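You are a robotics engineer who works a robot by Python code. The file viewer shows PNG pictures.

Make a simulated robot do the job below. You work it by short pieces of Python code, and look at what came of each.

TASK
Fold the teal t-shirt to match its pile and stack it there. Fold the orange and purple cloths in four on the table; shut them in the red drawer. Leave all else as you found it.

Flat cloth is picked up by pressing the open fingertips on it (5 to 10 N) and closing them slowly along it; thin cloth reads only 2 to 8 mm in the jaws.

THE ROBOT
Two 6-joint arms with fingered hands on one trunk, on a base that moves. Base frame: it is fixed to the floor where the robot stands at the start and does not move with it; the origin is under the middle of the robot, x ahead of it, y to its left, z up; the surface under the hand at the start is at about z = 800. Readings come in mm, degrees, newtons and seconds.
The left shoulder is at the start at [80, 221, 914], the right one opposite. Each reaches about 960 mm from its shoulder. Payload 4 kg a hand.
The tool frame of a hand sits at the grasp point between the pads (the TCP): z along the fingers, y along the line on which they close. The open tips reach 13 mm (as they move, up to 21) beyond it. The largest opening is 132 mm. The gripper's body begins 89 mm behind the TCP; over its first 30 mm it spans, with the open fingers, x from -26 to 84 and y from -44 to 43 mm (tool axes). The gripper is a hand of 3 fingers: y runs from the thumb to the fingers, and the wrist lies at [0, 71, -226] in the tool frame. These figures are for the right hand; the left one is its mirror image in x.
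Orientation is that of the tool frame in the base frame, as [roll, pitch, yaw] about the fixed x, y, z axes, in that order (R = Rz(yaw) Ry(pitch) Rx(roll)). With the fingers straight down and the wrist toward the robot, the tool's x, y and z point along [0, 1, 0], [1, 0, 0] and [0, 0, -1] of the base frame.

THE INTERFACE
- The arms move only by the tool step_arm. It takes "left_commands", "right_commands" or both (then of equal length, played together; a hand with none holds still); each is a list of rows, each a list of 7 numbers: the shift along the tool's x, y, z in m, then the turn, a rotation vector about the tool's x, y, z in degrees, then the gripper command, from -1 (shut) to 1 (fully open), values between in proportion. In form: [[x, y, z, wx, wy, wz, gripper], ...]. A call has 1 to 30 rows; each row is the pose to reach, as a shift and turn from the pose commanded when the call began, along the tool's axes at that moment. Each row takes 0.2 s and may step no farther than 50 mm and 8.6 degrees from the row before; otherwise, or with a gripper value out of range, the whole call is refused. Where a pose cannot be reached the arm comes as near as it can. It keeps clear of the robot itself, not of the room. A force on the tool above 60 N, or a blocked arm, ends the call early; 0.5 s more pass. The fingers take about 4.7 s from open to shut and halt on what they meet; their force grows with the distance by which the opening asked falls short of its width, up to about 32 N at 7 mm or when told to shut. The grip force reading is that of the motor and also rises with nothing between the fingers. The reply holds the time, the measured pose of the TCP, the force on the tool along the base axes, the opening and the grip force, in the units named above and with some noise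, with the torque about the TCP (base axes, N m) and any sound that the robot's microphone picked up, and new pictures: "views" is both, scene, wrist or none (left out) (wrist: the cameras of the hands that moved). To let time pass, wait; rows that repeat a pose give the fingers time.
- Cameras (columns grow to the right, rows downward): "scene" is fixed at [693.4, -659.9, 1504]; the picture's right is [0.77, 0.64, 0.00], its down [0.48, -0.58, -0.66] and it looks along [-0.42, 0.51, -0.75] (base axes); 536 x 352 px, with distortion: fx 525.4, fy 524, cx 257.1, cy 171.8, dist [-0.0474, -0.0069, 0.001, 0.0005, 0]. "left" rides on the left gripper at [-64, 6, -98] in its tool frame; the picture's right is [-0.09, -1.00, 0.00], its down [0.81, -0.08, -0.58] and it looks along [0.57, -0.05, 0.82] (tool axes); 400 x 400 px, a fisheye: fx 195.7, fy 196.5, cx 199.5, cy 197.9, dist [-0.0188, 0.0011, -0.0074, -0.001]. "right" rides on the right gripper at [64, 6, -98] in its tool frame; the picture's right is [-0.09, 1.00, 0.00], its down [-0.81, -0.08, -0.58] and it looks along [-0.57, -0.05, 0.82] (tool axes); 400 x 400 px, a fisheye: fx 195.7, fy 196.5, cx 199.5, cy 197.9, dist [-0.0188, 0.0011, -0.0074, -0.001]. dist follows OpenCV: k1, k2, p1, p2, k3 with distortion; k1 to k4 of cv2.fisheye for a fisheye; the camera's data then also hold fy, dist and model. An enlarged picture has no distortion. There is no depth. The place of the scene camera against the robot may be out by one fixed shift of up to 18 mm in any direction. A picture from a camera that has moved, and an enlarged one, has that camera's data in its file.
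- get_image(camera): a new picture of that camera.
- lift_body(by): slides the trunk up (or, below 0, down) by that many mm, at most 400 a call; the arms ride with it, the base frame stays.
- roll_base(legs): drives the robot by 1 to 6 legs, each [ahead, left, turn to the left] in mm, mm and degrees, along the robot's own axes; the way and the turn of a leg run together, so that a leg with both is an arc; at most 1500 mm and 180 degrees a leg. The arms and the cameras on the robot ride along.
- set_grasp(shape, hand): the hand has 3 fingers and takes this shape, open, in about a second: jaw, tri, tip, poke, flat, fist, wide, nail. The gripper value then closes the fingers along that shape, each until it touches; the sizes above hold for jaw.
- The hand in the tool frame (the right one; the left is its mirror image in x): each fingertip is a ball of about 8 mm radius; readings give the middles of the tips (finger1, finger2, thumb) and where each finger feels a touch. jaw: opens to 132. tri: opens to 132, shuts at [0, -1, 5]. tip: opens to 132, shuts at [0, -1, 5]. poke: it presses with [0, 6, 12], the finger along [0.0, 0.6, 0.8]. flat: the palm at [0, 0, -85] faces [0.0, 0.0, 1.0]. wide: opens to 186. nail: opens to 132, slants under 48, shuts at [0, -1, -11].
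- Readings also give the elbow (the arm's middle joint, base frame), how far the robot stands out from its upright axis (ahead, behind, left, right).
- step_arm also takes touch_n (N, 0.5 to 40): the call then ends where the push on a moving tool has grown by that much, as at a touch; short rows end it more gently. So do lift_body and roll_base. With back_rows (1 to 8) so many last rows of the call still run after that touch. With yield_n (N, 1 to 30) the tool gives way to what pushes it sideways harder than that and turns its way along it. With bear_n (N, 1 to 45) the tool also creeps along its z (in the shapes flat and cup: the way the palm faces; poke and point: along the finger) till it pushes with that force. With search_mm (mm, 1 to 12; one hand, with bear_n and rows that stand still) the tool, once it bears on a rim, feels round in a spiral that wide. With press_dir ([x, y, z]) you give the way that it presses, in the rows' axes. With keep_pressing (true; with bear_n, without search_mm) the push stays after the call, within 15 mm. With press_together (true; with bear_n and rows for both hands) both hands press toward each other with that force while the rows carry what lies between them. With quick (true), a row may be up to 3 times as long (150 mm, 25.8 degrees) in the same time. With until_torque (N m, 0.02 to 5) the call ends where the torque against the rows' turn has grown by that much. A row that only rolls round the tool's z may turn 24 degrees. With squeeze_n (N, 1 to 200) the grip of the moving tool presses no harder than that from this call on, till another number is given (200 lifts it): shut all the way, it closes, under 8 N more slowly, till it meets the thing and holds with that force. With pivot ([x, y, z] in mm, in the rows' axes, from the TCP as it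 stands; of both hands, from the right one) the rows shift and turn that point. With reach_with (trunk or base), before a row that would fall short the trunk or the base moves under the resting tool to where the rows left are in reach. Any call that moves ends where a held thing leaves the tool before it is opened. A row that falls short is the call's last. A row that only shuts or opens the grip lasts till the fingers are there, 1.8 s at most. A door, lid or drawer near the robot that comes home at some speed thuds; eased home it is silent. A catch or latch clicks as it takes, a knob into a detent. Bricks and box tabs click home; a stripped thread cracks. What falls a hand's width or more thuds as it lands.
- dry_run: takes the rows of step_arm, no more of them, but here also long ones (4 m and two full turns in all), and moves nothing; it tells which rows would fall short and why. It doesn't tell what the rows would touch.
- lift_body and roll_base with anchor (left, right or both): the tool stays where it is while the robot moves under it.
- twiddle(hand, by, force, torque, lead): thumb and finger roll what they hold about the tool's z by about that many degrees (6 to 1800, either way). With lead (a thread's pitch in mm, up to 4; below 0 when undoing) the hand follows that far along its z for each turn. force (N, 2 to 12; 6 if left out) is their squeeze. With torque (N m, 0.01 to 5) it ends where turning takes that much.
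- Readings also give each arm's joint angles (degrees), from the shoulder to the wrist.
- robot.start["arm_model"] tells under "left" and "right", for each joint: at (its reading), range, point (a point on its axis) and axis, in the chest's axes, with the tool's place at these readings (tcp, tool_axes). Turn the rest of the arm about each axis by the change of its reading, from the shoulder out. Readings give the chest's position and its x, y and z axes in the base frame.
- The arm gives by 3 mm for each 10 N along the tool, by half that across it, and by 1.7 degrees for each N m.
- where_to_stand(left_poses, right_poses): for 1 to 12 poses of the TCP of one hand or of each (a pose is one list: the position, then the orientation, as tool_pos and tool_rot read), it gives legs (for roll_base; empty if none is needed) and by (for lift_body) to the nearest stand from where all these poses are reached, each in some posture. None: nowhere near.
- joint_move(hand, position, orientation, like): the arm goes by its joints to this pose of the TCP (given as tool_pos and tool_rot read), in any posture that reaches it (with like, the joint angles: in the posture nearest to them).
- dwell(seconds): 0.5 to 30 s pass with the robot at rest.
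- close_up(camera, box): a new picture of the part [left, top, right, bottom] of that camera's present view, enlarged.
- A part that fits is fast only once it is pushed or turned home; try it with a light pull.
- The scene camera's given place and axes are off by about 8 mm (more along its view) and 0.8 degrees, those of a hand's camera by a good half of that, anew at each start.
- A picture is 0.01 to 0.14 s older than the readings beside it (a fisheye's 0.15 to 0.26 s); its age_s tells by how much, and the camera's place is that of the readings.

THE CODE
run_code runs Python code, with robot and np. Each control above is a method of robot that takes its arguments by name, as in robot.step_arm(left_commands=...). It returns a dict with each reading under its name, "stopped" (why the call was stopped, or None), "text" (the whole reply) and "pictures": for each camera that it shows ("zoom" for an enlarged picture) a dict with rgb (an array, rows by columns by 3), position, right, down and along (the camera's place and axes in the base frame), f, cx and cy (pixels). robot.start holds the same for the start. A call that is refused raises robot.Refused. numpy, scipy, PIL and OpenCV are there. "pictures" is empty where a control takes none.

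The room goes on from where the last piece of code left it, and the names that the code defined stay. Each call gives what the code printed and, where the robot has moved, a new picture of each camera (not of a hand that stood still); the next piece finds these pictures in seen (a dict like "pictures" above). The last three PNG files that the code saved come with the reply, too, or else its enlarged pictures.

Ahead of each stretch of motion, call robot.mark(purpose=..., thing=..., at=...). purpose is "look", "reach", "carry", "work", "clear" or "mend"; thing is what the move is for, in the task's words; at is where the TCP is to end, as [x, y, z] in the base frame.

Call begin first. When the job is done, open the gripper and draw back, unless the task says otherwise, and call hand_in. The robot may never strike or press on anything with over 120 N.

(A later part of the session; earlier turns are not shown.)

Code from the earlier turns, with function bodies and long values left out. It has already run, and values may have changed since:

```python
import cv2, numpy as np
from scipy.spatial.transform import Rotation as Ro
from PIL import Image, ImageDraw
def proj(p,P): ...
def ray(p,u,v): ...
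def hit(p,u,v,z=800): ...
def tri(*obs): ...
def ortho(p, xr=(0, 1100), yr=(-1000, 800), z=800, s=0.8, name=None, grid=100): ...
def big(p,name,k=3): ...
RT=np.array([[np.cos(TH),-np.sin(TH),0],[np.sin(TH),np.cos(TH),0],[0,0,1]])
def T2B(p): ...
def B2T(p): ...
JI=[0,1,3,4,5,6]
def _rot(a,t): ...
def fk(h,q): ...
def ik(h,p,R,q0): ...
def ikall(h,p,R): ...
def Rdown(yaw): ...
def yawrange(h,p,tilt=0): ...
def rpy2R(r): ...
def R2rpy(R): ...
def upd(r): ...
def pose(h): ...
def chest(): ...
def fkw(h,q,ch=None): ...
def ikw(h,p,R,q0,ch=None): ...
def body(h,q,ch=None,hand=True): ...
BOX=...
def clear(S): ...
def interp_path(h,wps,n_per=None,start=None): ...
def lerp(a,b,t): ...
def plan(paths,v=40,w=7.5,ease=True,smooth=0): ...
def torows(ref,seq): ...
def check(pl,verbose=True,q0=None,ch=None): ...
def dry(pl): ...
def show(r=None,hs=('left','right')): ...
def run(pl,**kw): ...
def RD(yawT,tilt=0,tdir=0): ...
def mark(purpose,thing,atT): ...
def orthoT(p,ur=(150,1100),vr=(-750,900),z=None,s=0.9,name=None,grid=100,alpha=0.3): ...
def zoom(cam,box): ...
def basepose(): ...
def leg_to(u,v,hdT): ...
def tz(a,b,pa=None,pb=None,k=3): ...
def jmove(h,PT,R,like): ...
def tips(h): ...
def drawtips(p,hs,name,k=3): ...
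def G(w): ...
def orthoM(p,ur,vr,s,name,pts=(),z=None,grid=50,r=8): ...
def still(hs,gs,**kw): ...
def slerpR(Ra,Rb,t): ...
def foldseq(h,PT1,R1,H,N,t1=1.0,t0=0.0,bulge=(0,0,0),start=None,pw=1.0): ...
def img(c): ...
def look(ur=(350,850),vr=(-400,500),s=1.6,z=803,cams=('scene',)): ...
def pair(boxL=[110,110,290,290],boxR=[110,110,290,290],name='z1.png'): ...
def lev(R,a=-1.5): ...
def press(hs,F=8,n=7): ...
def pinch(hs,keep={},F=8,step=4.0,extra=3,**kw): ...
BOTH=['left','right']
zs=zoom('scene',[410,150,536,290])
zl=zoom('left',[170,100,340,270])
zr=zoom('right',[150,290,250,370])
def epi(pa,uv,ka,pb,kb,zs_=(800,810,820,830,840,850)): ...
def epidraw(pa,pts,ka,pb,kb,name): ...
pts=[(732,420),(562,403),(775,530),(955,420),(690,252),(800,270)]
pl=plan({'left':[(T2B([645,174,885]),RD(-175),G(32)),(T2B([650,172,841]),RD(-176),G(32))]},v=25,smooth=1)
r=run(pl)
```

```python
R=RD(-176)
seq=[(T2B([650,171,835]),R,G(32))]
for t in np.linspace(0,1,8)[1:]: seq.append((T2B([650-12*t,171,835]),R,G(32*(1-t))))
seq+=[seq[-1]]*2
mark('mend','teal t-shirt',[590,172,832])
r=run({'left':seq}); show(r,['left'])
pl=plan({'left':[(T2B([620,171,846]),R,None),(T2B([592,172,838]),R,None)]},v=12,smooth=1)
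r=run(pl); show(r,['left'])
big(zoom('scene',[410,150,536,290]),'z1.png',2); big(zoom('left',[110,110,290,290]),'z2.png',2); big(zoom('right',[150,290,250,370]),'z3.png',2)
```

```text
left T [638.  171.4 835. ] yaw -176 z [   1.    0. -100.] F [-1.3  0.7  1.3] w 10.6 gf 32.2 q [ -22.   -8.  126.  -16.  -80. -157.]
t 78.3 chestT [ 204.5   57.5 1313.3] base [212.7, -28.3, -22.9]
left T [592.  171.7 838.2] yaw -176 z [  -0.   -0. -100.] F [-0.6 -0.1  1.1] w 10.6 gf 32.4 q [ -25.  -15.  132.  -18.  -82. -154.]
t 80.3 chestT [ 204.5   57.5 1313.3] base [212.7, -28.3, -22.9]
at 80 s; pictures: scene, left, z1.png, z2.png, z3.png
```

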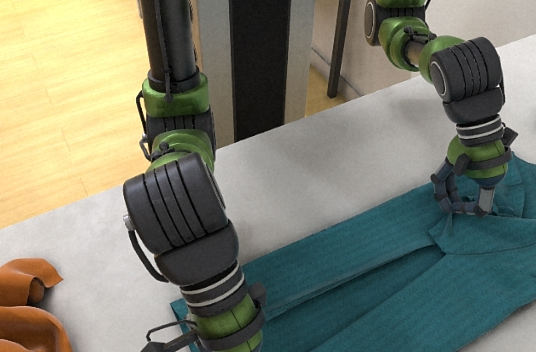

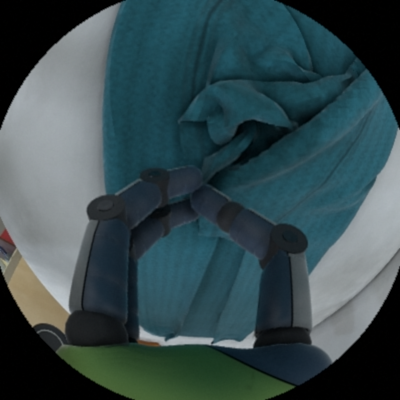

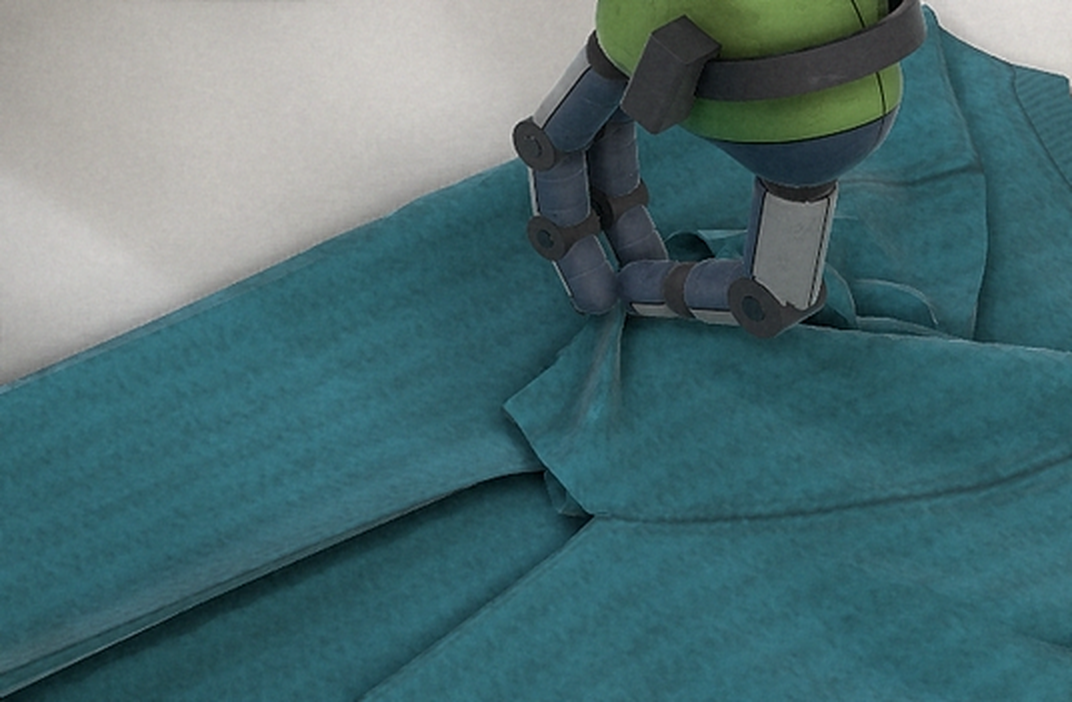

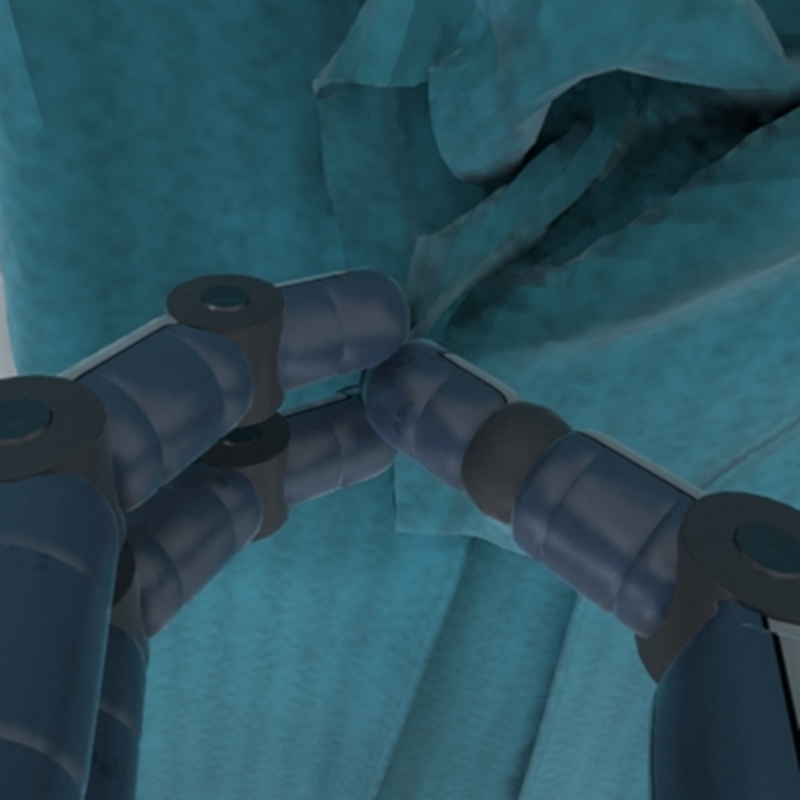

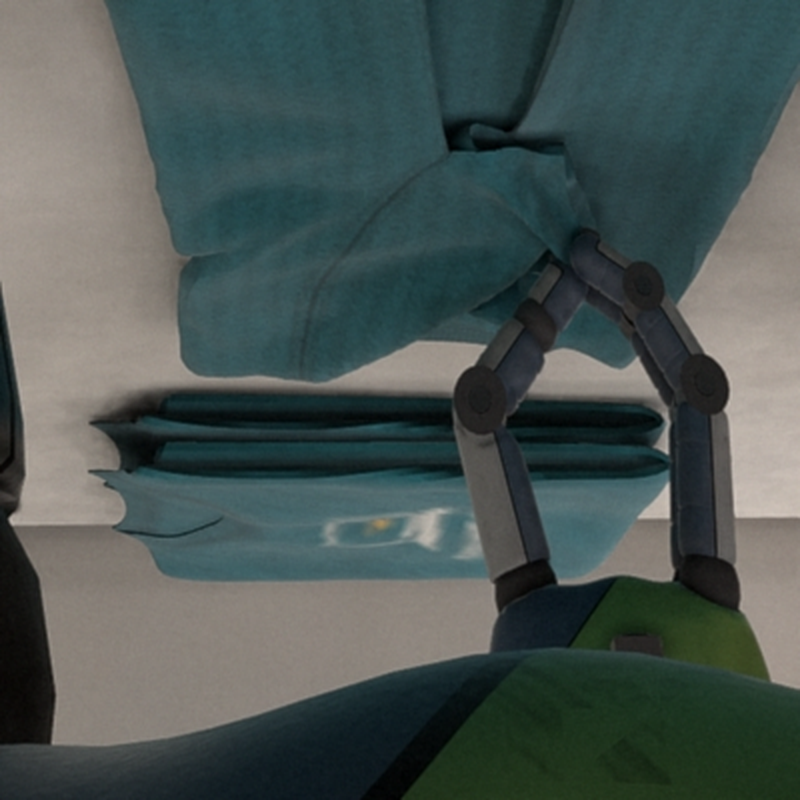

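```python
R=RD(-176)
seq=[(T2B([593,180,833]),R,-1),(T2B([594,188,829]),R,-1)]
for t in np.linspace(0,1,6)[1:]: seq.append((T2B([594-14*t,188,829+2*t]),R,G(28*t)))
for P in ([574,188,840],[570,186,860],[570,180,885],[572,172,905]): seq.append((T2B(P),R,G(30)))
mark('clear','teal t-shirt',[572,172,905])
r=run({'left':seq}); show(r,['left'])
big(zoom('scene',[410,150,536,290]),'z1.png',2); orthoT(img('left'),ur=(450,950),vr=(-100,500),s=1.6,name='o2.png',grid=50,z=806); big(zoom('right',[150,290,250,370]),'z3.png',2)
```

```text
left T [572.1 172.4 904.2] yaw -176 z [   1.    0. -100.] F [-1.3  0.1  1. ] w 29.9 gf 0.1 q [ -27.  -12.  142.  -20.  -94. -157.]
t 83.8 chestT [ 204.4   57.5 1313.3] base [212.7, -28.3, -22.9]
at 84 s; pictures: scene, left, z1.png, o2.png, z3.png
```

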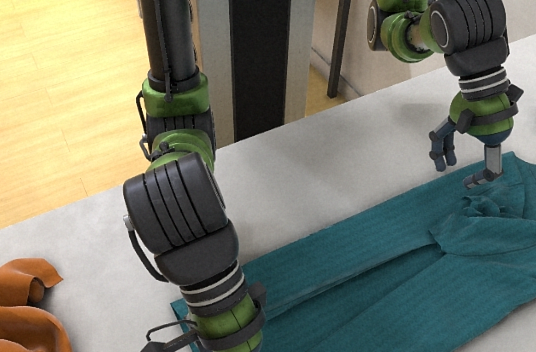

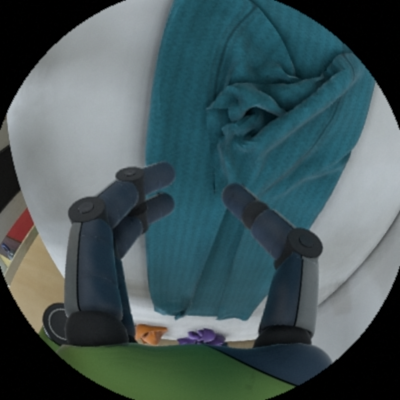

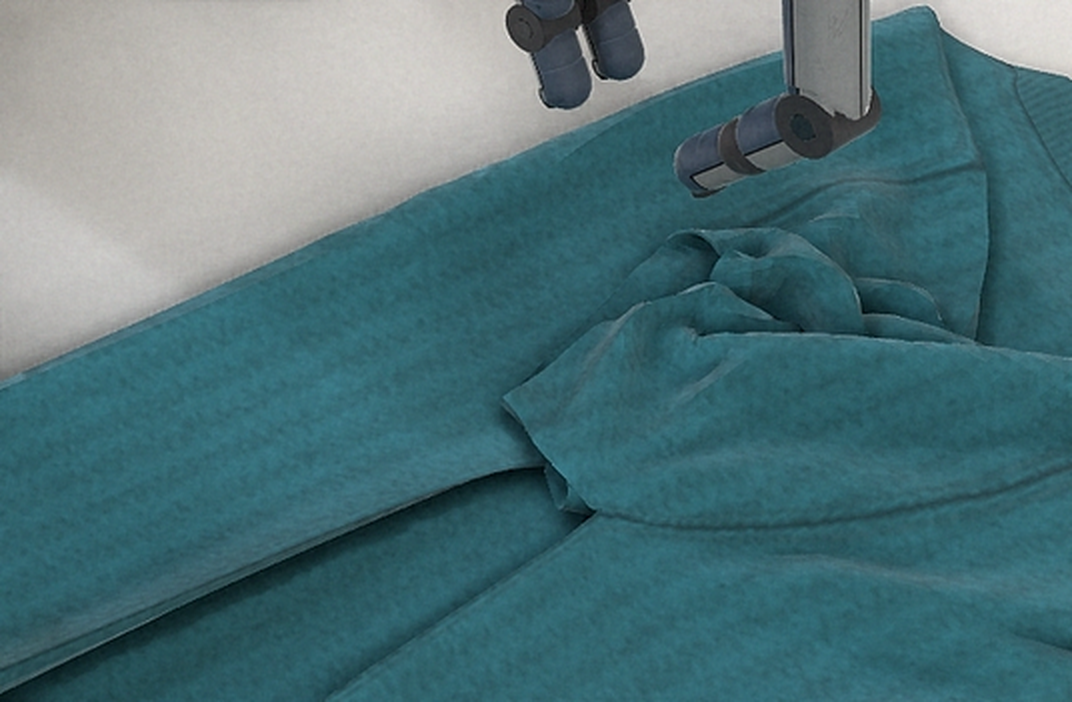

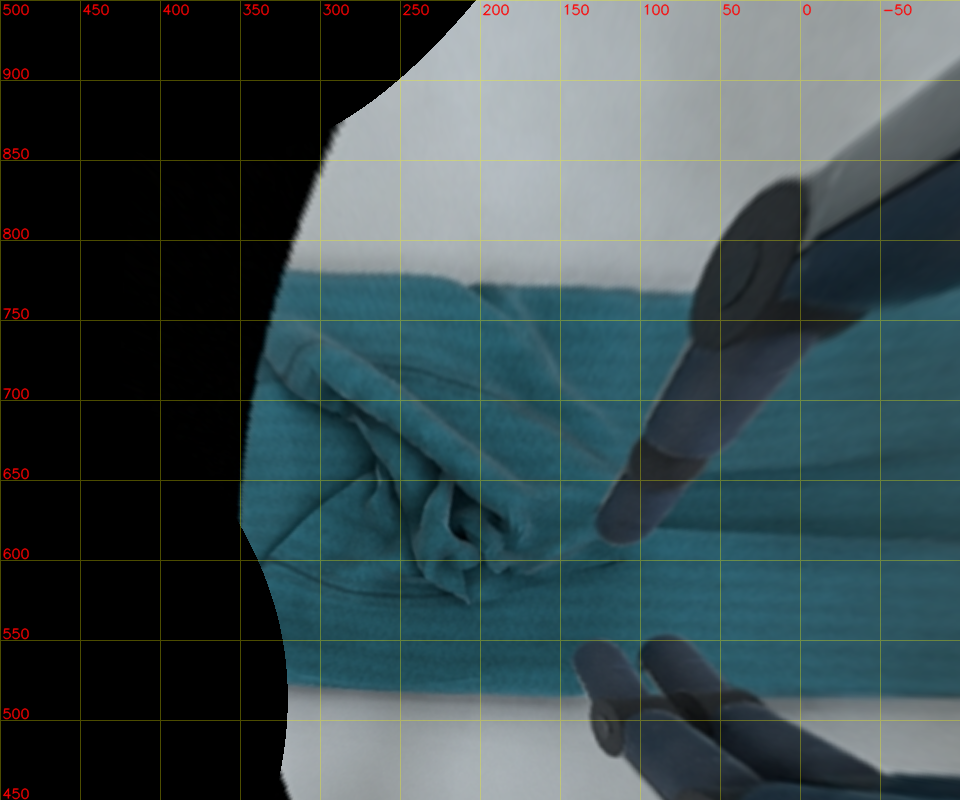

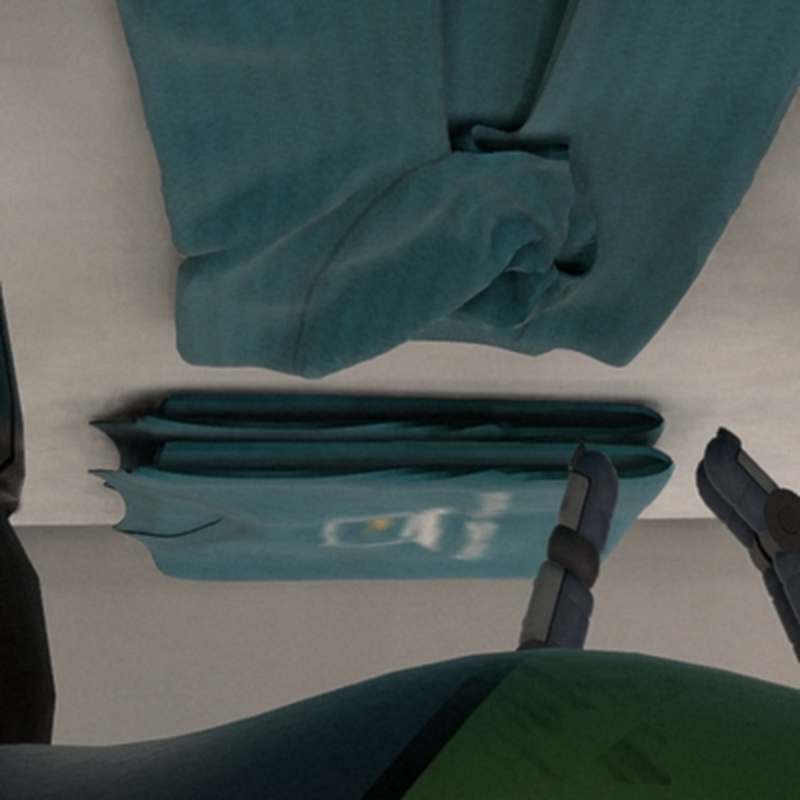

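```python
def CH(u,v,hd,z): return T2B([u,v,z]), RT@Ro.from_euler('z',hd,degrees=True).as_matrix()
def guess(h,yawT,PT,ch):
    c,C=ch; sh=c+C@np.array([77,221 if h=='left' else -221,0]); d=B2T(T2B(PT)-sh); az=np.degrees(np.arctan2(d[1],d[0]))
    hd=np.degrees(np.arctan2(*B2T(C[:,0])[[1,0]])); rel=(yawT-az+180)%360-180; sg=1 if h=='left' else -1
    return [sg*(az-hd),15,0,90,sg*35*np.sin(np.radians(rel)),-90,sg*rel*0.97]
def evalpair(ch,L,R_):
    out={}
    for h,(PT,yaw,tilt,td) in (('left',L),('right',R_)):
        q,e=ikw(h,T2B(PT),RD(yaw,tilt,td),guess(h,yaw,PT,ch),ch); out[h]=(q,e)
    A=body('left',out['left'][0],ch);B=body('right',out['right'][0],ch)
    d=(np.linalg.norm(A[:,None,:3]-B[None,:,:3],axis=2)-A[:,None,3]-B[None,:,3]).min()
    cl=clear(np.vstack([body(h,out[h][0],ch,hand=False) for h in out]))
    return out,d,cl
def rep(name,ch,L,R_):
    o,d,cl=evalpair(ch,L,R_); print(name,'err',round(o['left'][1]),round(o['right'][1]),'aa',int(d),'tab',cl['table'],'wL',cl['wallL'],'wR',cl['wallR'],'qL',o['left'][0][JI].round(),'qR',o['right'][0][JI].round())
BOX['wallL']=([-900,815,0],[1100,1000,2500])
for (u,v,hd,z) in [(200,420,-20,1400),(200,420,-20,1480),(200,420,0,1480),(150,450,-30,1450),(200,350,-20,1480),(200,450,-40,1450),(100,450,-20,1420)]:
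    ch=CH(u,v,hd,z); print((u,v,hd,z))
    rep('  K4 ++',ch,([745,335,815],90,0,0),([555,345,815],100,10,10))
    rep('  K3 +-',ch,([755,335,835],90,0,0),([540,345,835],-90,0,0))
```

```text
(200, 420, -20, 1400)
  K4 ++ err 0 0 aa -11 tab 79 wL 172 wR 802 qL [ -6.   9.  88.  36. -79. 115.] qR [ -56.   -1.   99.  -41. -106.  -69.]
  K3 +- err 0 0 aa 59 tab 110 wL 172 wR 785 qL [ -6.  11.  89.  36. -82. 116.] qR [-34.  -4. 106.  39. -91. 109.]
(200, 420, -20, 1480)
  K4 ++ err 0 0 aa -9 tab 79 wL 172 wR 806 qL [ -6.  11.  72.  38. -68. 106.] qR [-56.   0.  84. -40. -95. -60.]
  K3 +- err 0 0 aa 73 tab 110 wL 173 wR 785 qL [ -6.  11.  75.  38. -71. 108.] qR [-34.  -4.  93.  39. -80. 101.]
(200, 420, 0, 1480)
  K4 ++ err 0 0 aa 3 tab 79 wL 141 wR 775 qL [-27.  26.  49.  41. -62. 101.] qR [ -43.  -10.   95.  -38. -100.  -55.]
  K3 +- err 0 0 aa 74 tab 110 wL 141 wR 777 qL [-26.  27.  52.  40. -65. 103.] qR [-16. -16. 104.  39. -78. 101.]
(150, 450, -30, 1450)
  K4 ++ err 0 0 aa -17 tab 79 wL 172 wR 843 qL [  5.  13.  74.  38. -72. 108.] qR [-55.   9.  79. -41. -91. -71.]
  K3 +- err 0 0 aa 67 tab 109 wL 172 wR 828 qL [  5.  14.  76.  37. -75. 110.] qR [-37.   8.  84.  40. -87.  97.]
(200, 350, -20, 1480)
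  K4 ++ err 0 0 aa -44 tab 79 wL 238 wR 743 qL [  2.   6.  78.  39. -74. 100.] qR [-64.   8.  76. -38. -99. -54.]
  K3 +- err 0 0 aa 48 tab 110 wL 238 wR 727 qL [  3.   7.  80.  39. -77. 102.] qR [-45.  -0.  89.  38. -73. 109.]
(200, 450, -40, 1450)
  K4 ++ err 0 0 aa -17 tab 79 wL 194 wR 853 qL [ 15.  -0.  90.  37. -74. 110.] qR [-65.   7.  82. -41. -91. -72.]
  K3 +- err 0 0 aa 64 tab 109 wL 196 wR 835 qL [ 15.   1.  92.  37. -77. 112.] qR [-46.   7.  86.  40. -88.  96.]
(100, 450, -20, 1420)
  K4 ++ err 0 0 aa -19 tab 79 wL 150 wR 840 qL [ -4.  28.  58.  38. -71. 106.] qR [-45.  10.  82. -41. -94. -74.]
  K3 +- err 0 0 aa 67 tab 110 wL 150 wR 826 qL [ -4.  29.  59.  38. -73. 108.] qR [-28.  10.  87.  40. -90. 100.]
at 84 s; pictures: none, as the robot has not moved
```

```python
import itertools,time
t0=time.time(); res=[]
for u,v,hd,z in itertools.product((120,200),(400,480),(-35,-15,5),(1400,1500,1570)):
    ch=CH(u,v,hd,z)
    for yl,yr,tr in ((90,95,0),(75,120,0),(90,120,8),(75,105,8),(90,-90,0)):
        o,d,cl=evalpair(ch,([745,330,815],yl,0,0),([550,345,815],yr,tr,yr-90))
        if max(o['left'][1],o['right'][1])<1: res.append((int(d),u,v,hd,z,yl,yr,tr,cl['wallL'],o['left'][0][JI].round(),o['right'][0][JI].round()))
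res.sort(key=lambda a:-a[0])
for a in [a for a in res if a[6]>0][:14]: print(a)
for a in [a for a in res if a[6]<0][:5]: print(a)
print(time.time()-t0)
```

```text
(63, 120, 480, -35, 1570, 90, 120, 8, 168, array([  9.,  32.,  21.,  52., -47.,  82.]), array([-53.,  20.,  41., -47., -55., -74.]))
(48, 200, 480, -35, 1570, 90, 120, 8, 160, array([  4.,  12.,  54.,  44., -52.,  98.]), array([-56.,   5.,  63., -44., -62., -76.]))
(46, 200, 400, -15, 1570, 75, 105, 8, 187, array([ -9.,  27.,  32.,  47., -61.,  75.]), array([-55.,   4.,  64., -39., -83., -52.]))
(46, 200, 400, 5, 1500, 75, 105, 8, 161, array([-29.,  43.,  15.,  47., -60.,  74.]), array([-42., -11.,  93., -37., -98., -55.]))
(43, 200, 400, -15, 1570, 90, 120, 8, 185, array([-10.,  21.,  41.,  47., -53.,  89.]), array([-55.,   1.,  68., -42., -75., -63.]))
(43, 200, 480, -15, 1500, 90, 120, 8, 110, array([-18.,  22.,  53.,  40., -57., 107.]), array([-43., -10.,  92., -41., -77., -81.]))
(42, 200, 480, -35, 1570, 75, 105, 8, 161, array([  5.,  16.,  49.,  45., -61.,  84.]), array([-58.,   8.,  59., -43., -72., -64.]))
(35, 200, 400, -15, 1570, 75, 120, 0, 187, array([ -9.,  27.,  32.,  47., -61.,  75.]), array([-54.,   6.,  62., -40., -79., -69.]))
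(35, 200, 400, 5, 1500, 75, 120, 0, 161, array([-29.,  43.,  15.,  47., -60.,  74.]), array([-40., -10.,  92., -38., -94., -73.]))
(33, 200, 480, -15, 1500, 75, 105, 8, 112, array([-18.,  26.,  47.,  42., -66.,  92.]), array([-44.,  -7.,  89., -40., -87., -69.]))
(32, 200, 480, -35, 1570, 75, 120, 0, 161, array([  5.,  16.,  49.,  45., -61.,  84.]), array([-57.,  11.,  56., -43., -68., -81.]))
(32, 200, 480, -15, 1400, 90, 120, 8, 107, array([-18.,  18.,  76.,  34., -72., 119.]), array([-43., -12., 110., -40., -89., -92.]))
(29, 200, 400, 5, 1500, 90, 120, 8, 157, array([-30.,  33.,  35.,  44., -57.,  94.]), array([-42., -14.,  95., -40., -88., -66.]))
(28, 200, 480, -35, 1500, 90, 120, 8, 156, array([  4.,   7.,  74.,  38., -63., 109.]), array([-56.,   1.,  81., -40., -72., -86.]))
(54, 120, 400, -15, 1500, 90, -90, 0, 187, array([ -6.,  30.,  39.,  43., -61.,  92.]), array([-30.,   9.,  71.,  41., -73.,  95.]))
(54, 120, 400, 5, 1400, 90, -90, 0, 158, array([-27.,  44.,  33.,  41., -66.,  98.]), array([-10.,  -6., 105.,  39., -88., 107.]))
(54, 120, 480, -35, 1400, 90, -90, 0, 160, array([  9.,  16.,  78.,  36., -77., 114.]), array([-37.,  18.,  76.,  40., -92.,  94.]))
(54, 120, 480, -35, 1500, 90, -90, 0, 162, array([  9.,  20.,  56.,  40., -62., 101.]), array([-37.,  21.,  54.,  41., -77.,  82.]))
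(54, 120, 480, -15, 1400, 90, -90, 0, 112, array([-14.,  31.,  56.,  37., -69., 111.]), array([-19.,   5.,  93.,  40., -94.,  98.]))
7.011927127838135
at 84 s; pictures: none, as the robot has not moved
```

```python
for hd,z,v in((-25,1430,110),(-20,1430,80),(-25,1400,130)):
    print('---',hd,z,v)
    ch=CH(210,v,hd,z)
    rep('K1 ',ch,([762,-258,815],95,0,0),([540,-258,815],100,0,0))
    rep('K1h',ch,([762,-258,900],95,0,0),([540,-258,900],100,0,0))
    rep('K2 ',ch,([762,-235,1080],100,5,0),([540,-235,1080],115,15,0))
    ch=CH(210,v+170,hd,z)
    rep('K2b',ch,([762,50,950],90,0,0),([540,50,950],115,10,0))
    rep('K3 ',ch,([757,170,835],85,0,0),([540,170,835],115,8,20))
    ch=CH(210,v+170,hd,z+90)
    rep('K3+',ch,([757,170,835],85,0,0),([540,170,835],115,0,20))
    rep('K4+',ch,([745,180,815],85,0,0),([550,195,815],115,0,20))
```

```text
--- -25 1430 110
K1  err 0 0 aa 64 tab 90 wL 532 wR 357 qL [-26.  46.  23.  34. -40. 125.] qR [ -14.   -5.   99.  -37.  -80. -109.]
K1h err 0 0 aa 59 tab 174 wL 527 wR 356 qL [-26.  38.  53.  25. -59. 139.] qR [ -14.   -4.  113.  -37.  -91. -118.]
K2  err 0 0 aa 110 tab 192 wL 527 wR 379 qL [-26.  37.  84.  15. -83. 153.] qR [ -15.   -3.  142.  -30.  -99. -136.]
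K2b err 0 0 aa 84 tab 209 wL 339 wR 636 qL [-15.  21.  88.  30. -82. 133.] qR [ -38.  -11.  126.  -41.  -94. -109.]
K3  err 0 0 aa 29 tab 102 wL 326 wR 642 qL [ -3.   9.  86.  37. -80. 111.] qR [-56.  -6. 103. -41. -93. -85.]
K3+ err 0 0 aa 11 tab 110 wL 327 wR 663 qL [ -3.  11.  68.  40. -67. 101.] qR [-55.   0.  82. -40. -87. -81.]
K4+ err 0 0 aa -5 tab 89 wL 326 wR 669 qL [ -3.  10.  66.  41. -65.  99.] qR [-58.   5.  73. -40. -85. -76.]
--- -20 1430 80
K1  err 0 0 aa 60 tab 90 wL 546 wR 357 qL [-29.  44.  26.  35. -42. 123.] qR [ -14.   -9.  103.  -38.  -83. -105.]
K1h err 0 0 aa 53 tab 175 wL 541 wR 356 qL [-29.  37.  54.  26. -60. 137.] qR [ -14.   -8.  116.  -38.  -94. -114.]
K2  err 0 0 aa 107 tab 192 wL 541 wR 380 qL [-29.  37.  85.  16. -84. 151.] qR [ -16.   -6.  146.  -34. -101. -132.]
K2b err 0 0 aa 75 tab 205 wL 354 wR 597 qL [-18.  22.  88.  31. -84. 131.] qR [ -40.  -13.  128.  -44.  -98. -105.]
K3  err 0 0 aa 18 tab 102 wL 342 wR 611 qL [ -5.  10.  85.  38. -81. 109.] qR [-57.  -6. 103. -41. -97. -80.]
K3+ err 0 0 aa 1 tab 109 wL 343 wR 635 qL [ -5.  12.  66.  40. -69.  99.] qR [-56.   0.  82. -39. -91. -77.]
K4+ err 0 0 aa -14 tab 90 wL 342 wR 640 qL [ -5.  11.  65.  41. -67.  96.] qR [-58.   5.  73. -39. -89. -72.]
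--- -25 1400 130
K1  err 0 0 aa 64 tab 89 wL 514 wR 356 qL [-27.  47.  27.  31. -43. 130.] qR [ -11.   -5.  104.  -36.  -82. -115.]
K1h err 0 0 aa 61 tab 162 wL 510 wR 356 qL [-27.  41.  53.  24. -61. 141.] qR [ -11.   -2.  116.  -36.  -94. -123.]
K2  err 0 0 aa 113 tab 160 wL 511 wR 379 qL [-27.  42.  82.  14. -85. 154.] qR [ -11.    2.  144.  -27. -103. -141.]
K2b err 0 0 aa 93 tab 177 wL 322 wR 659 qL [-17.  25.  88.  29. -85. 137.] qR [ -34.  -10.  130.  -40.  -96. -116.]
K3  err 0 0 aa 41 tab 102 wL 307 wR 659 qL [ -5.  11.  89.  36. -82. 116.] qR [-53.  -7. 109. -41. -95. -90.]
K3+ err 0 0 aa 15 tab 110 wL 308 wR 674 qL [ -5.  12.  73.  38. -70. 106.] qR [-52.  -2.  90. -40. -90. -86.]
K4+ err 0 0 aa -4 tab 90 wL 307 wR 687 qL [ -5.  10.  72.  39. -68. 104.] qR [-55.   2.  82. -40. -88. -82.]
at 84 s; pictures: none, as the robot has not moved
```

```python
mark('reach','teal t-shirt',[540,-258,915])
r=upd(robot.lift_body(by=87))
r=upd(robot.roll_base(legs=[leg_to(208,130,-25)])); show(r); print(basepose())
```

```text
left T [586.3  74.8 990.9] yaw 159 z [   1.   -0. -100.] F [-1.2  0.8  1.2] w 29.9 gf 0.0 q [ -27.  -12.  142.  -20.  -94. -157.]
right T [ 495.9 -368.9  991.9] yaw 163 z [  -0.   -0. -100.] F [-0.4 -0.3  0.5] w 35.9 gf 0.1 q [ 19.   3. 127.  17. -93. 160.]
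t 87.3 chestT [ 204.7  127.9 1400.1] base [241.2, 38.9, -48.4]
(array([206.8, 130.1]), -25.4)
at 87 s; pictures: scene, right, left
```

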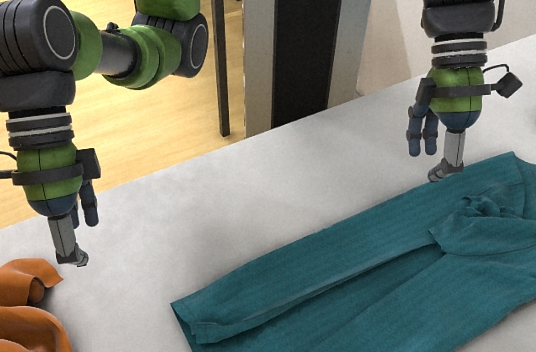

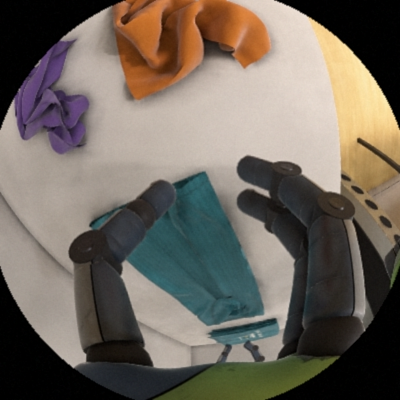

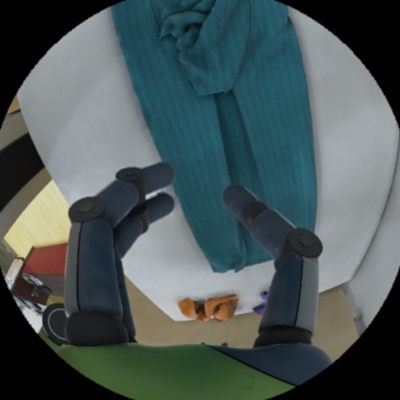

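```python
P6=dict(seen); zc6=zoom('right',[10,0,280,170])
mark('reach','teal t-shirt',[540,-256,905])
r=jmove('right',[540,-256,905],RD(98),[-14,-4,0,113,-37,-91,-118]); show(r,['right'])
mark('reach','teal t-shirt',[762,-252,905])
r=jmove('left',[762,-252,905],RD(95),[-26,38,0,53,25,-59,139]); show(r)
orthoM(img('left'),(470,870),(-380,20),2.2,'o1.png',B2T(tips('left')),z=804)
orthoM(img('right'),(470,870),(-380,20),2.2,'o2.png',B2T(tips('right')),z=804)
```

```text
right T [ 539.8 -256.1  904.9] yaw 98 z [  -0.    0. -100.] F [-0.3 -0.1  0.3] w 35.9 gf 0.1 q [ -12.   -1.  116.  -37.  -96. -122.]
t 93.1 chestT [ 205.3  129.8 1400.1] base [241.3, 39.1, -48.4]
left T [ 762.2 -251.8  905.2] yaw 95 z [   0.   -0. -100.] F [-1.6  2.5 -0.7] w 29.9 gf 0.0 q [-26.  39.  57.  24. -63. 142.]
right T [ 539.6 -256.8  904.9] yaw 98 z [  -0.    0. -100.] F [-0.3  0.1  0.5] w 35.9 gf 0.2 q [ -12.   -1.  116.  -37.  -96. -122.]
t 100.0 chestT [ 206.5  128.3 1400.1] base [241.3, 39.1, -48.4]
at 100 s; pictures: scene, right, left, o1.png, o2.png
```

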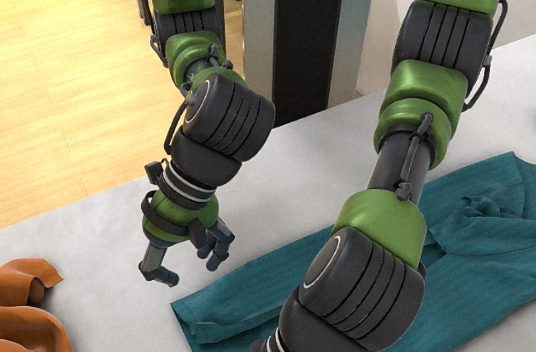

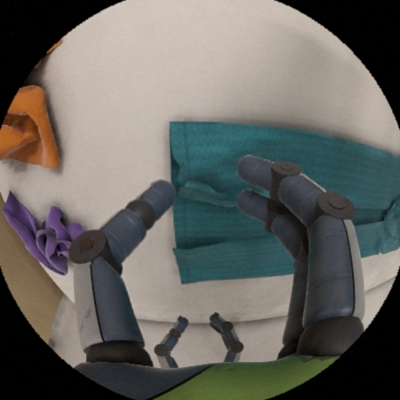

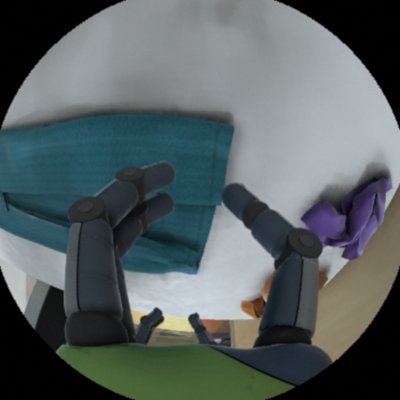

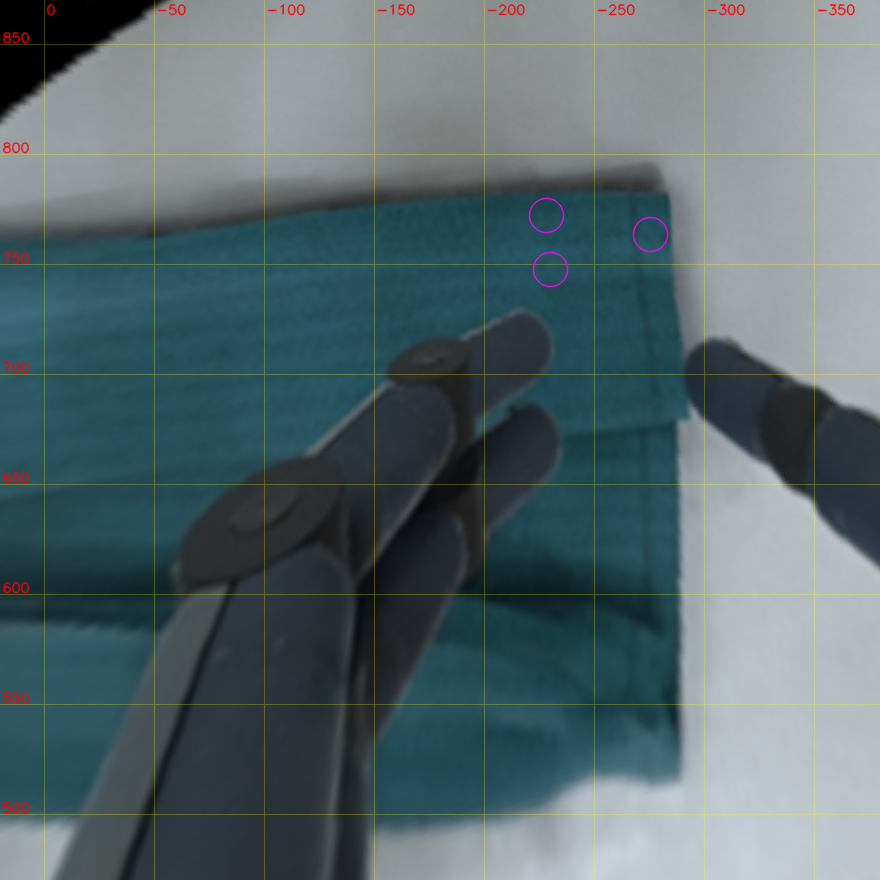

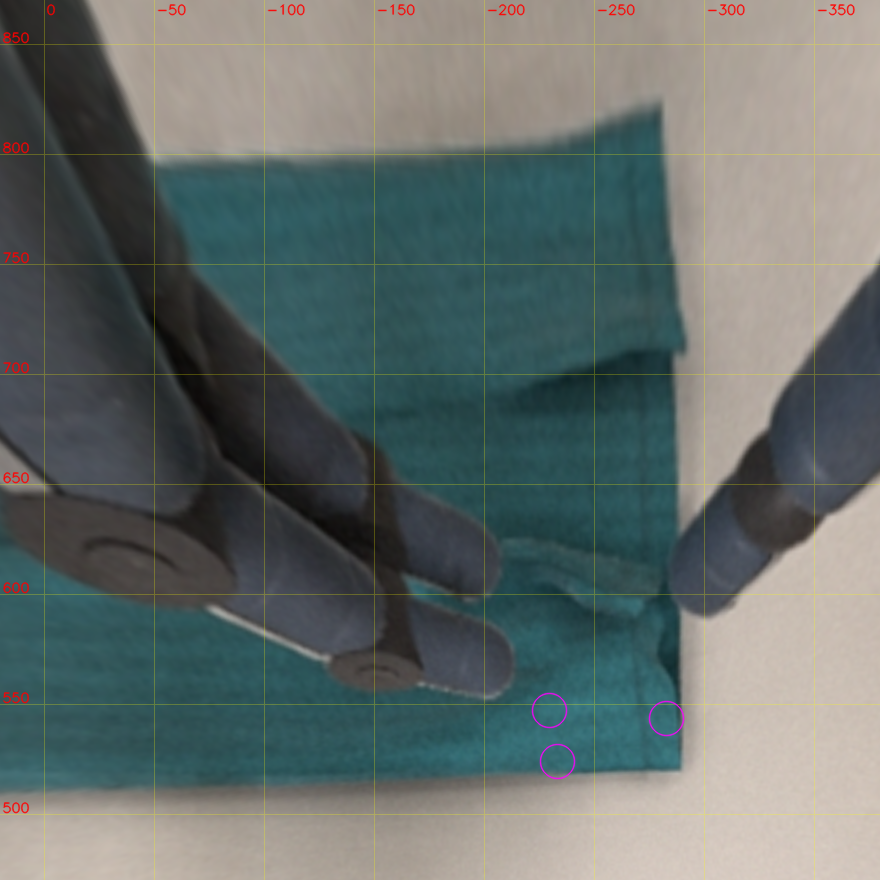

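```python
mark('reach','teal t-shirt',[545,-259,818])
pl=plan({'left':[(T2B([762,-255,850]),None,G(39)),(T2B([762,-255,823]),lev(RD(93),-2.5),None)],'right':[(T2B([545,-259,850]),None,G(39)),(T2B([545,-259,823]),lev(RD(96),-2.5),None)]},v=24); check(pl)
r=run(pl)
mark('work','teal t-shirt',[545,-259,815])
r=press(BOTH,n=7); show(r)
pair()
```

```text
left rows 5 ikerr 0.0 jump 11 clear {'table': 97, 'wallL': 511, 'wallR': 354, 'wallB': 206} 
   qmin [-26.  40.  26.  24. -61. 130.] qmax [-26.  48.  54.  29. -46. 140.] end [-26.  48.  26.  29. -46. 130.]
right rows 5 ikerr 0.0 jump 4 clear {'table': 97, 'wallL': 856, 'wallR': 350, 'wallB': 456} 
   qmin [ -12.   -2.  103.  -37.  -95. -121.] qmax [ -10.   -1.  114.  -35.  -86. -113.] end [ -10.   -2.  103.  -35.  -86. -113.]
   arm-arm 56
left T [ 763.  -257.   816.9] yaw 93 z [   0.    4. -100.] F [-2.2  3.5  9.4] w 37.0 gf 0.1 q [-26.  50.  21.  31. -43. 127.]
right T [ 545.3 -258.1  816.4] yaw 96 z [   0.    4. -100.] F [-0.8 -1.3  7. ] w 39.2 gf 0.1 q [ -11.   -2.  102.  -35.  -85. -112.]
t 103.7 chestT [ 204.6  129.6 1400.2] base [241.3, 39.1, -48.4]
at 104 s; pictures: scene, right, left, z1.png
```

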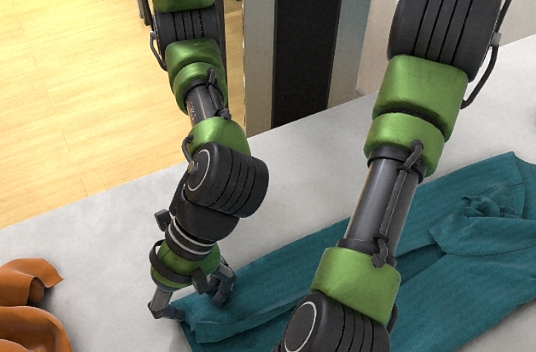

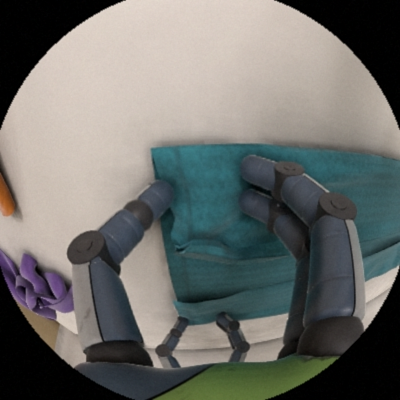

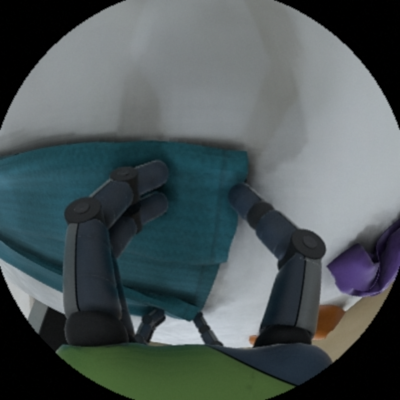

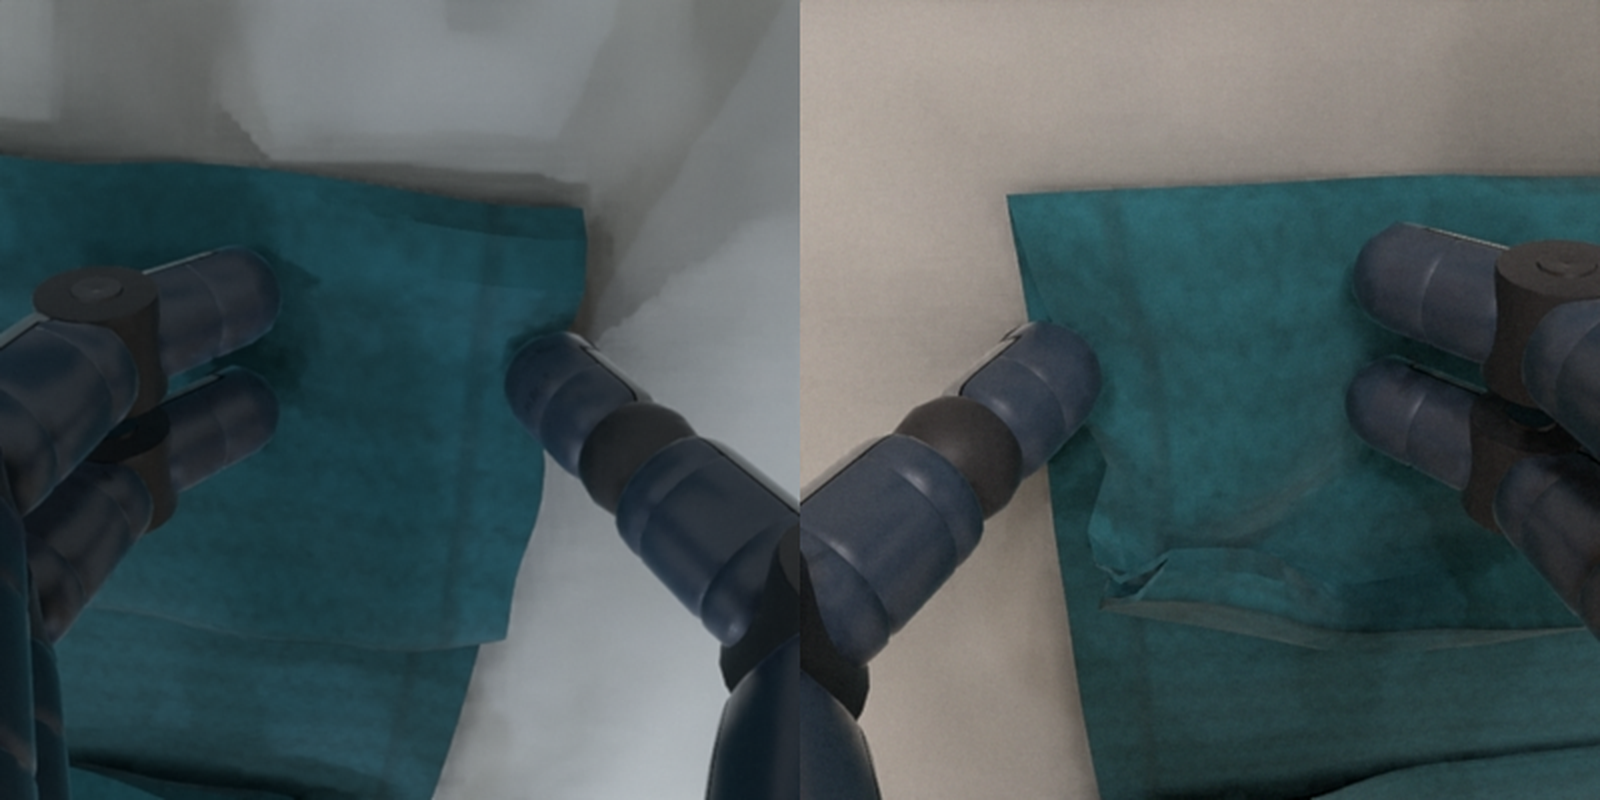

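```python
r=pinch(BOTH,{'left':0.5,'right':0.5},extra=2); show(r)
pL,pR=B2T(pose('left')[0]),B2T(pose('right')[0])
mark('work','teal t-shirt',pR+[0,10,70])
pl=plan({'left':[(T2B(pL+[0,8,72]),RD(95),None)],'right':[(T2B(pR+[0,8,72]),RD(100,3,0),None)]},v=14); check(pl)
r=run(pl); show(r)
pair([80,80,320,320],[80,80,320,320]); big(zoom('scene',[110,220,290,352]),'z2.png',2)
```

```text
left T [ 762.  -248.1  814.6] yaw 93 z [   0.    4. -100.] F [-0.8  0.2  7.5] w 12.5 gf 32.6 q [-26.  46.  29.  29. -47. 129.]
right T [ 544.8 -249.3  813.5] yaw 96 z [   0.    4. -100.] F [ 0.4 -1.7  8.4] w 9.9 gf 32.5 q [ -12.   -3.  102.  -35.  -86. -111.]
t 107.4 chestT [ 205.   129.  1400.2] base [241.3, 39.0, -48.4]
left rows 7 ikerr 0.0 jump 7 clear {'table': 95, 'wallL': 509, 'wallR': 362, 'wallB': 206} 
   qmin [-26.  38.  30.  25. -61. 130.] qmax [-25.  46.  55.  29. -48. 140.] end [-25.  38.  55.  25. -61. 140.]
right rows 7 ikerr 0.0 jump 2 clear {'table': 93, 'wallL': 853, 'wallR': 361, 'wallB': 459} 
   qmin [ -14.   -4.  103.  -36.  -91. -117.] qmax [ -12.   -3.  115.  -35.  -86. -111.] end [ -14.   -4.  115.  -36.  -91. -117.]
   arm-arm 58
left T [ 761.7 -237.   882.5] yaw 95 z [  -1.    0. -100.] F [-1.5  2.6 -1.4] w 12.3 gf 31.8 q [-25.  37.  56.  25. -62. 140.]
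right T [ 544.8 -240.8  882.3] yaw 100 z [   4.    0. -100.] F [ 0.1  0.2 -0.4] w 8.6 gf 32.1 q [ -14.   -4.  115.  -36.  -91. -117.]
t 109.4 chestT [ 206.5  128.4 1400.1] base [241.3, 39.1, -48.4]
at 109 s; pictures: scene, right, left, z1.png, z2.png
```

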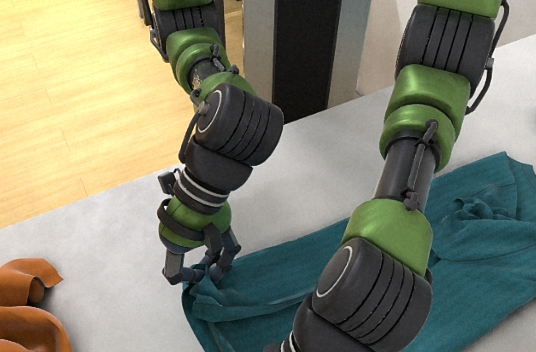

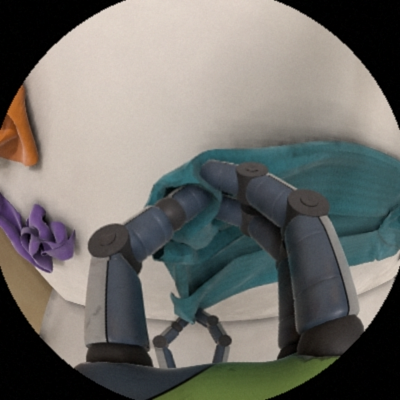

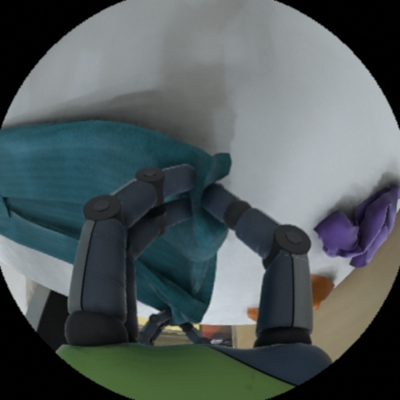

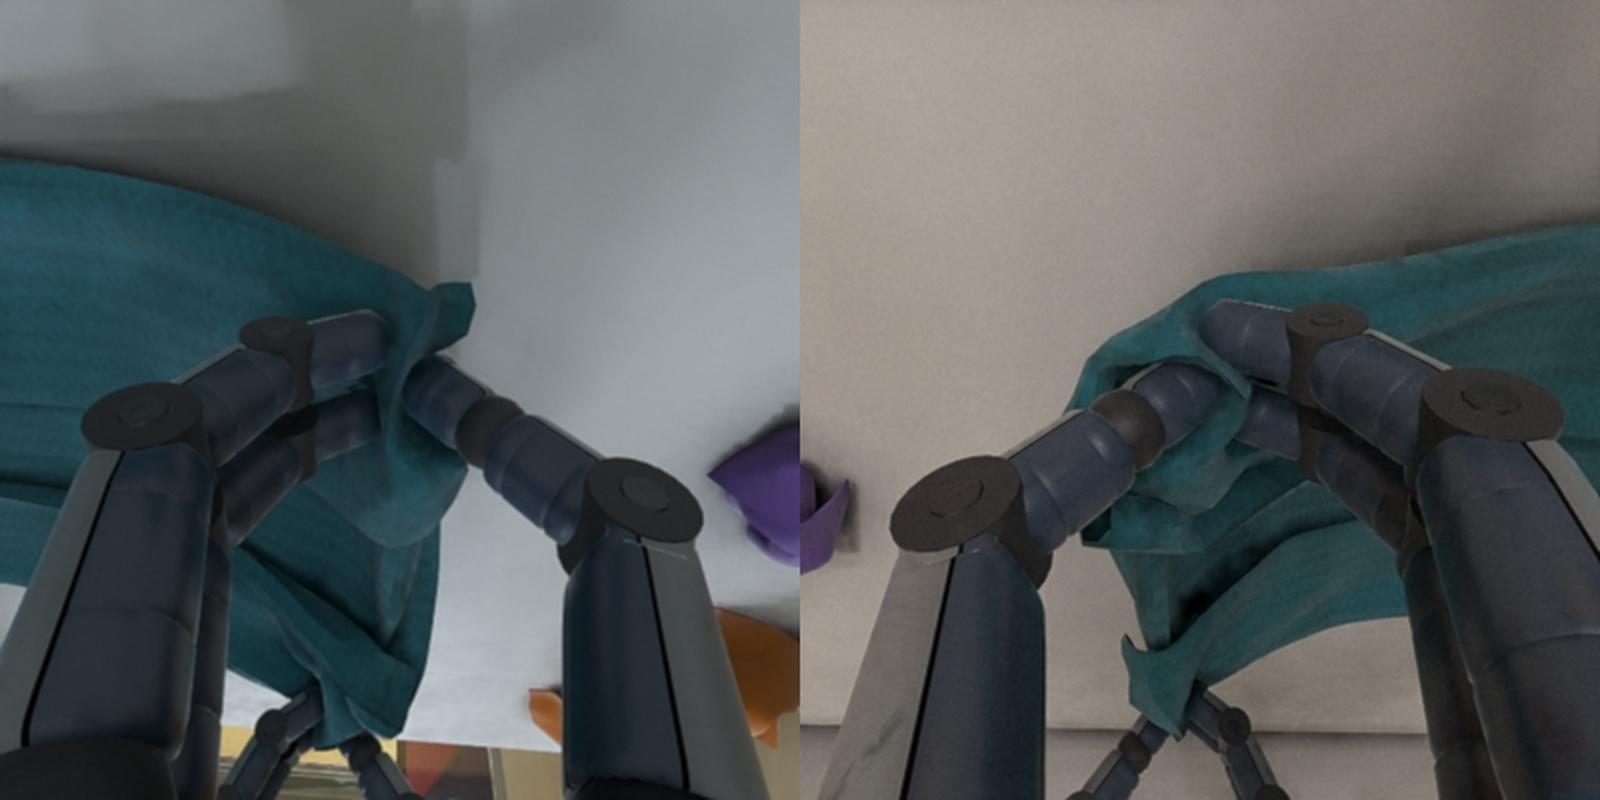

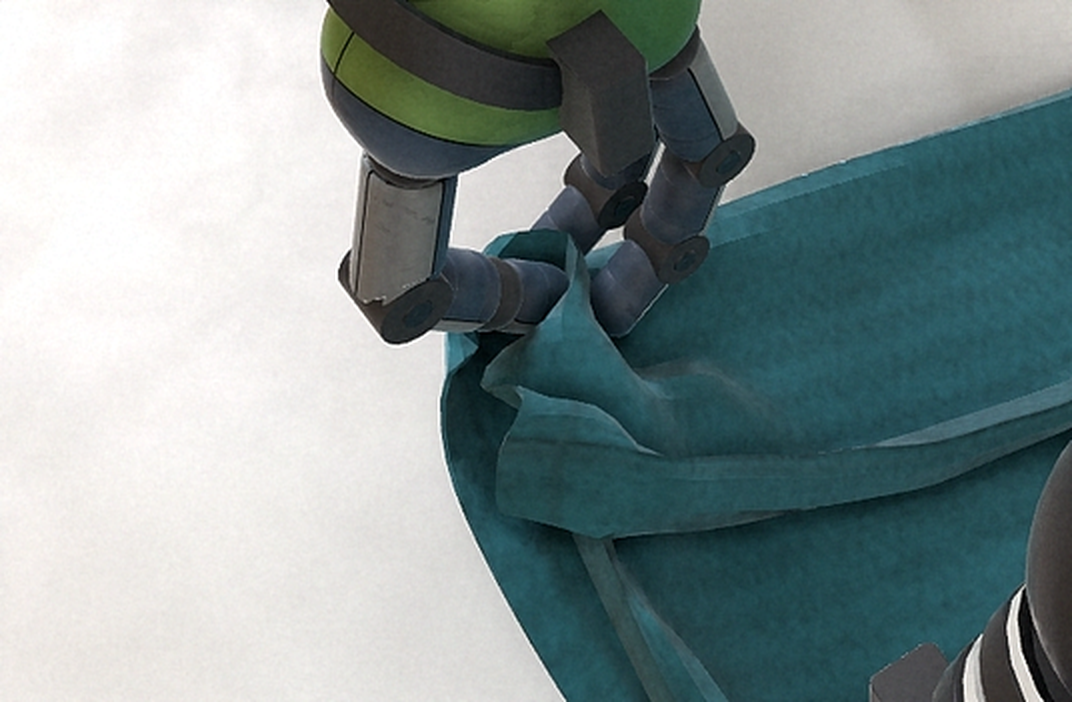

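```python
big(zoom('left',[110,230,250,350]),'z1.png',3); big(zoom('right',[120,130,260,270]),'z2.png',3); big(zoom('scene',[130,230,400,352]),'z3.png',3)
```

```text
at 109 s; pictures: z1.png, z2.png, z3.png
```

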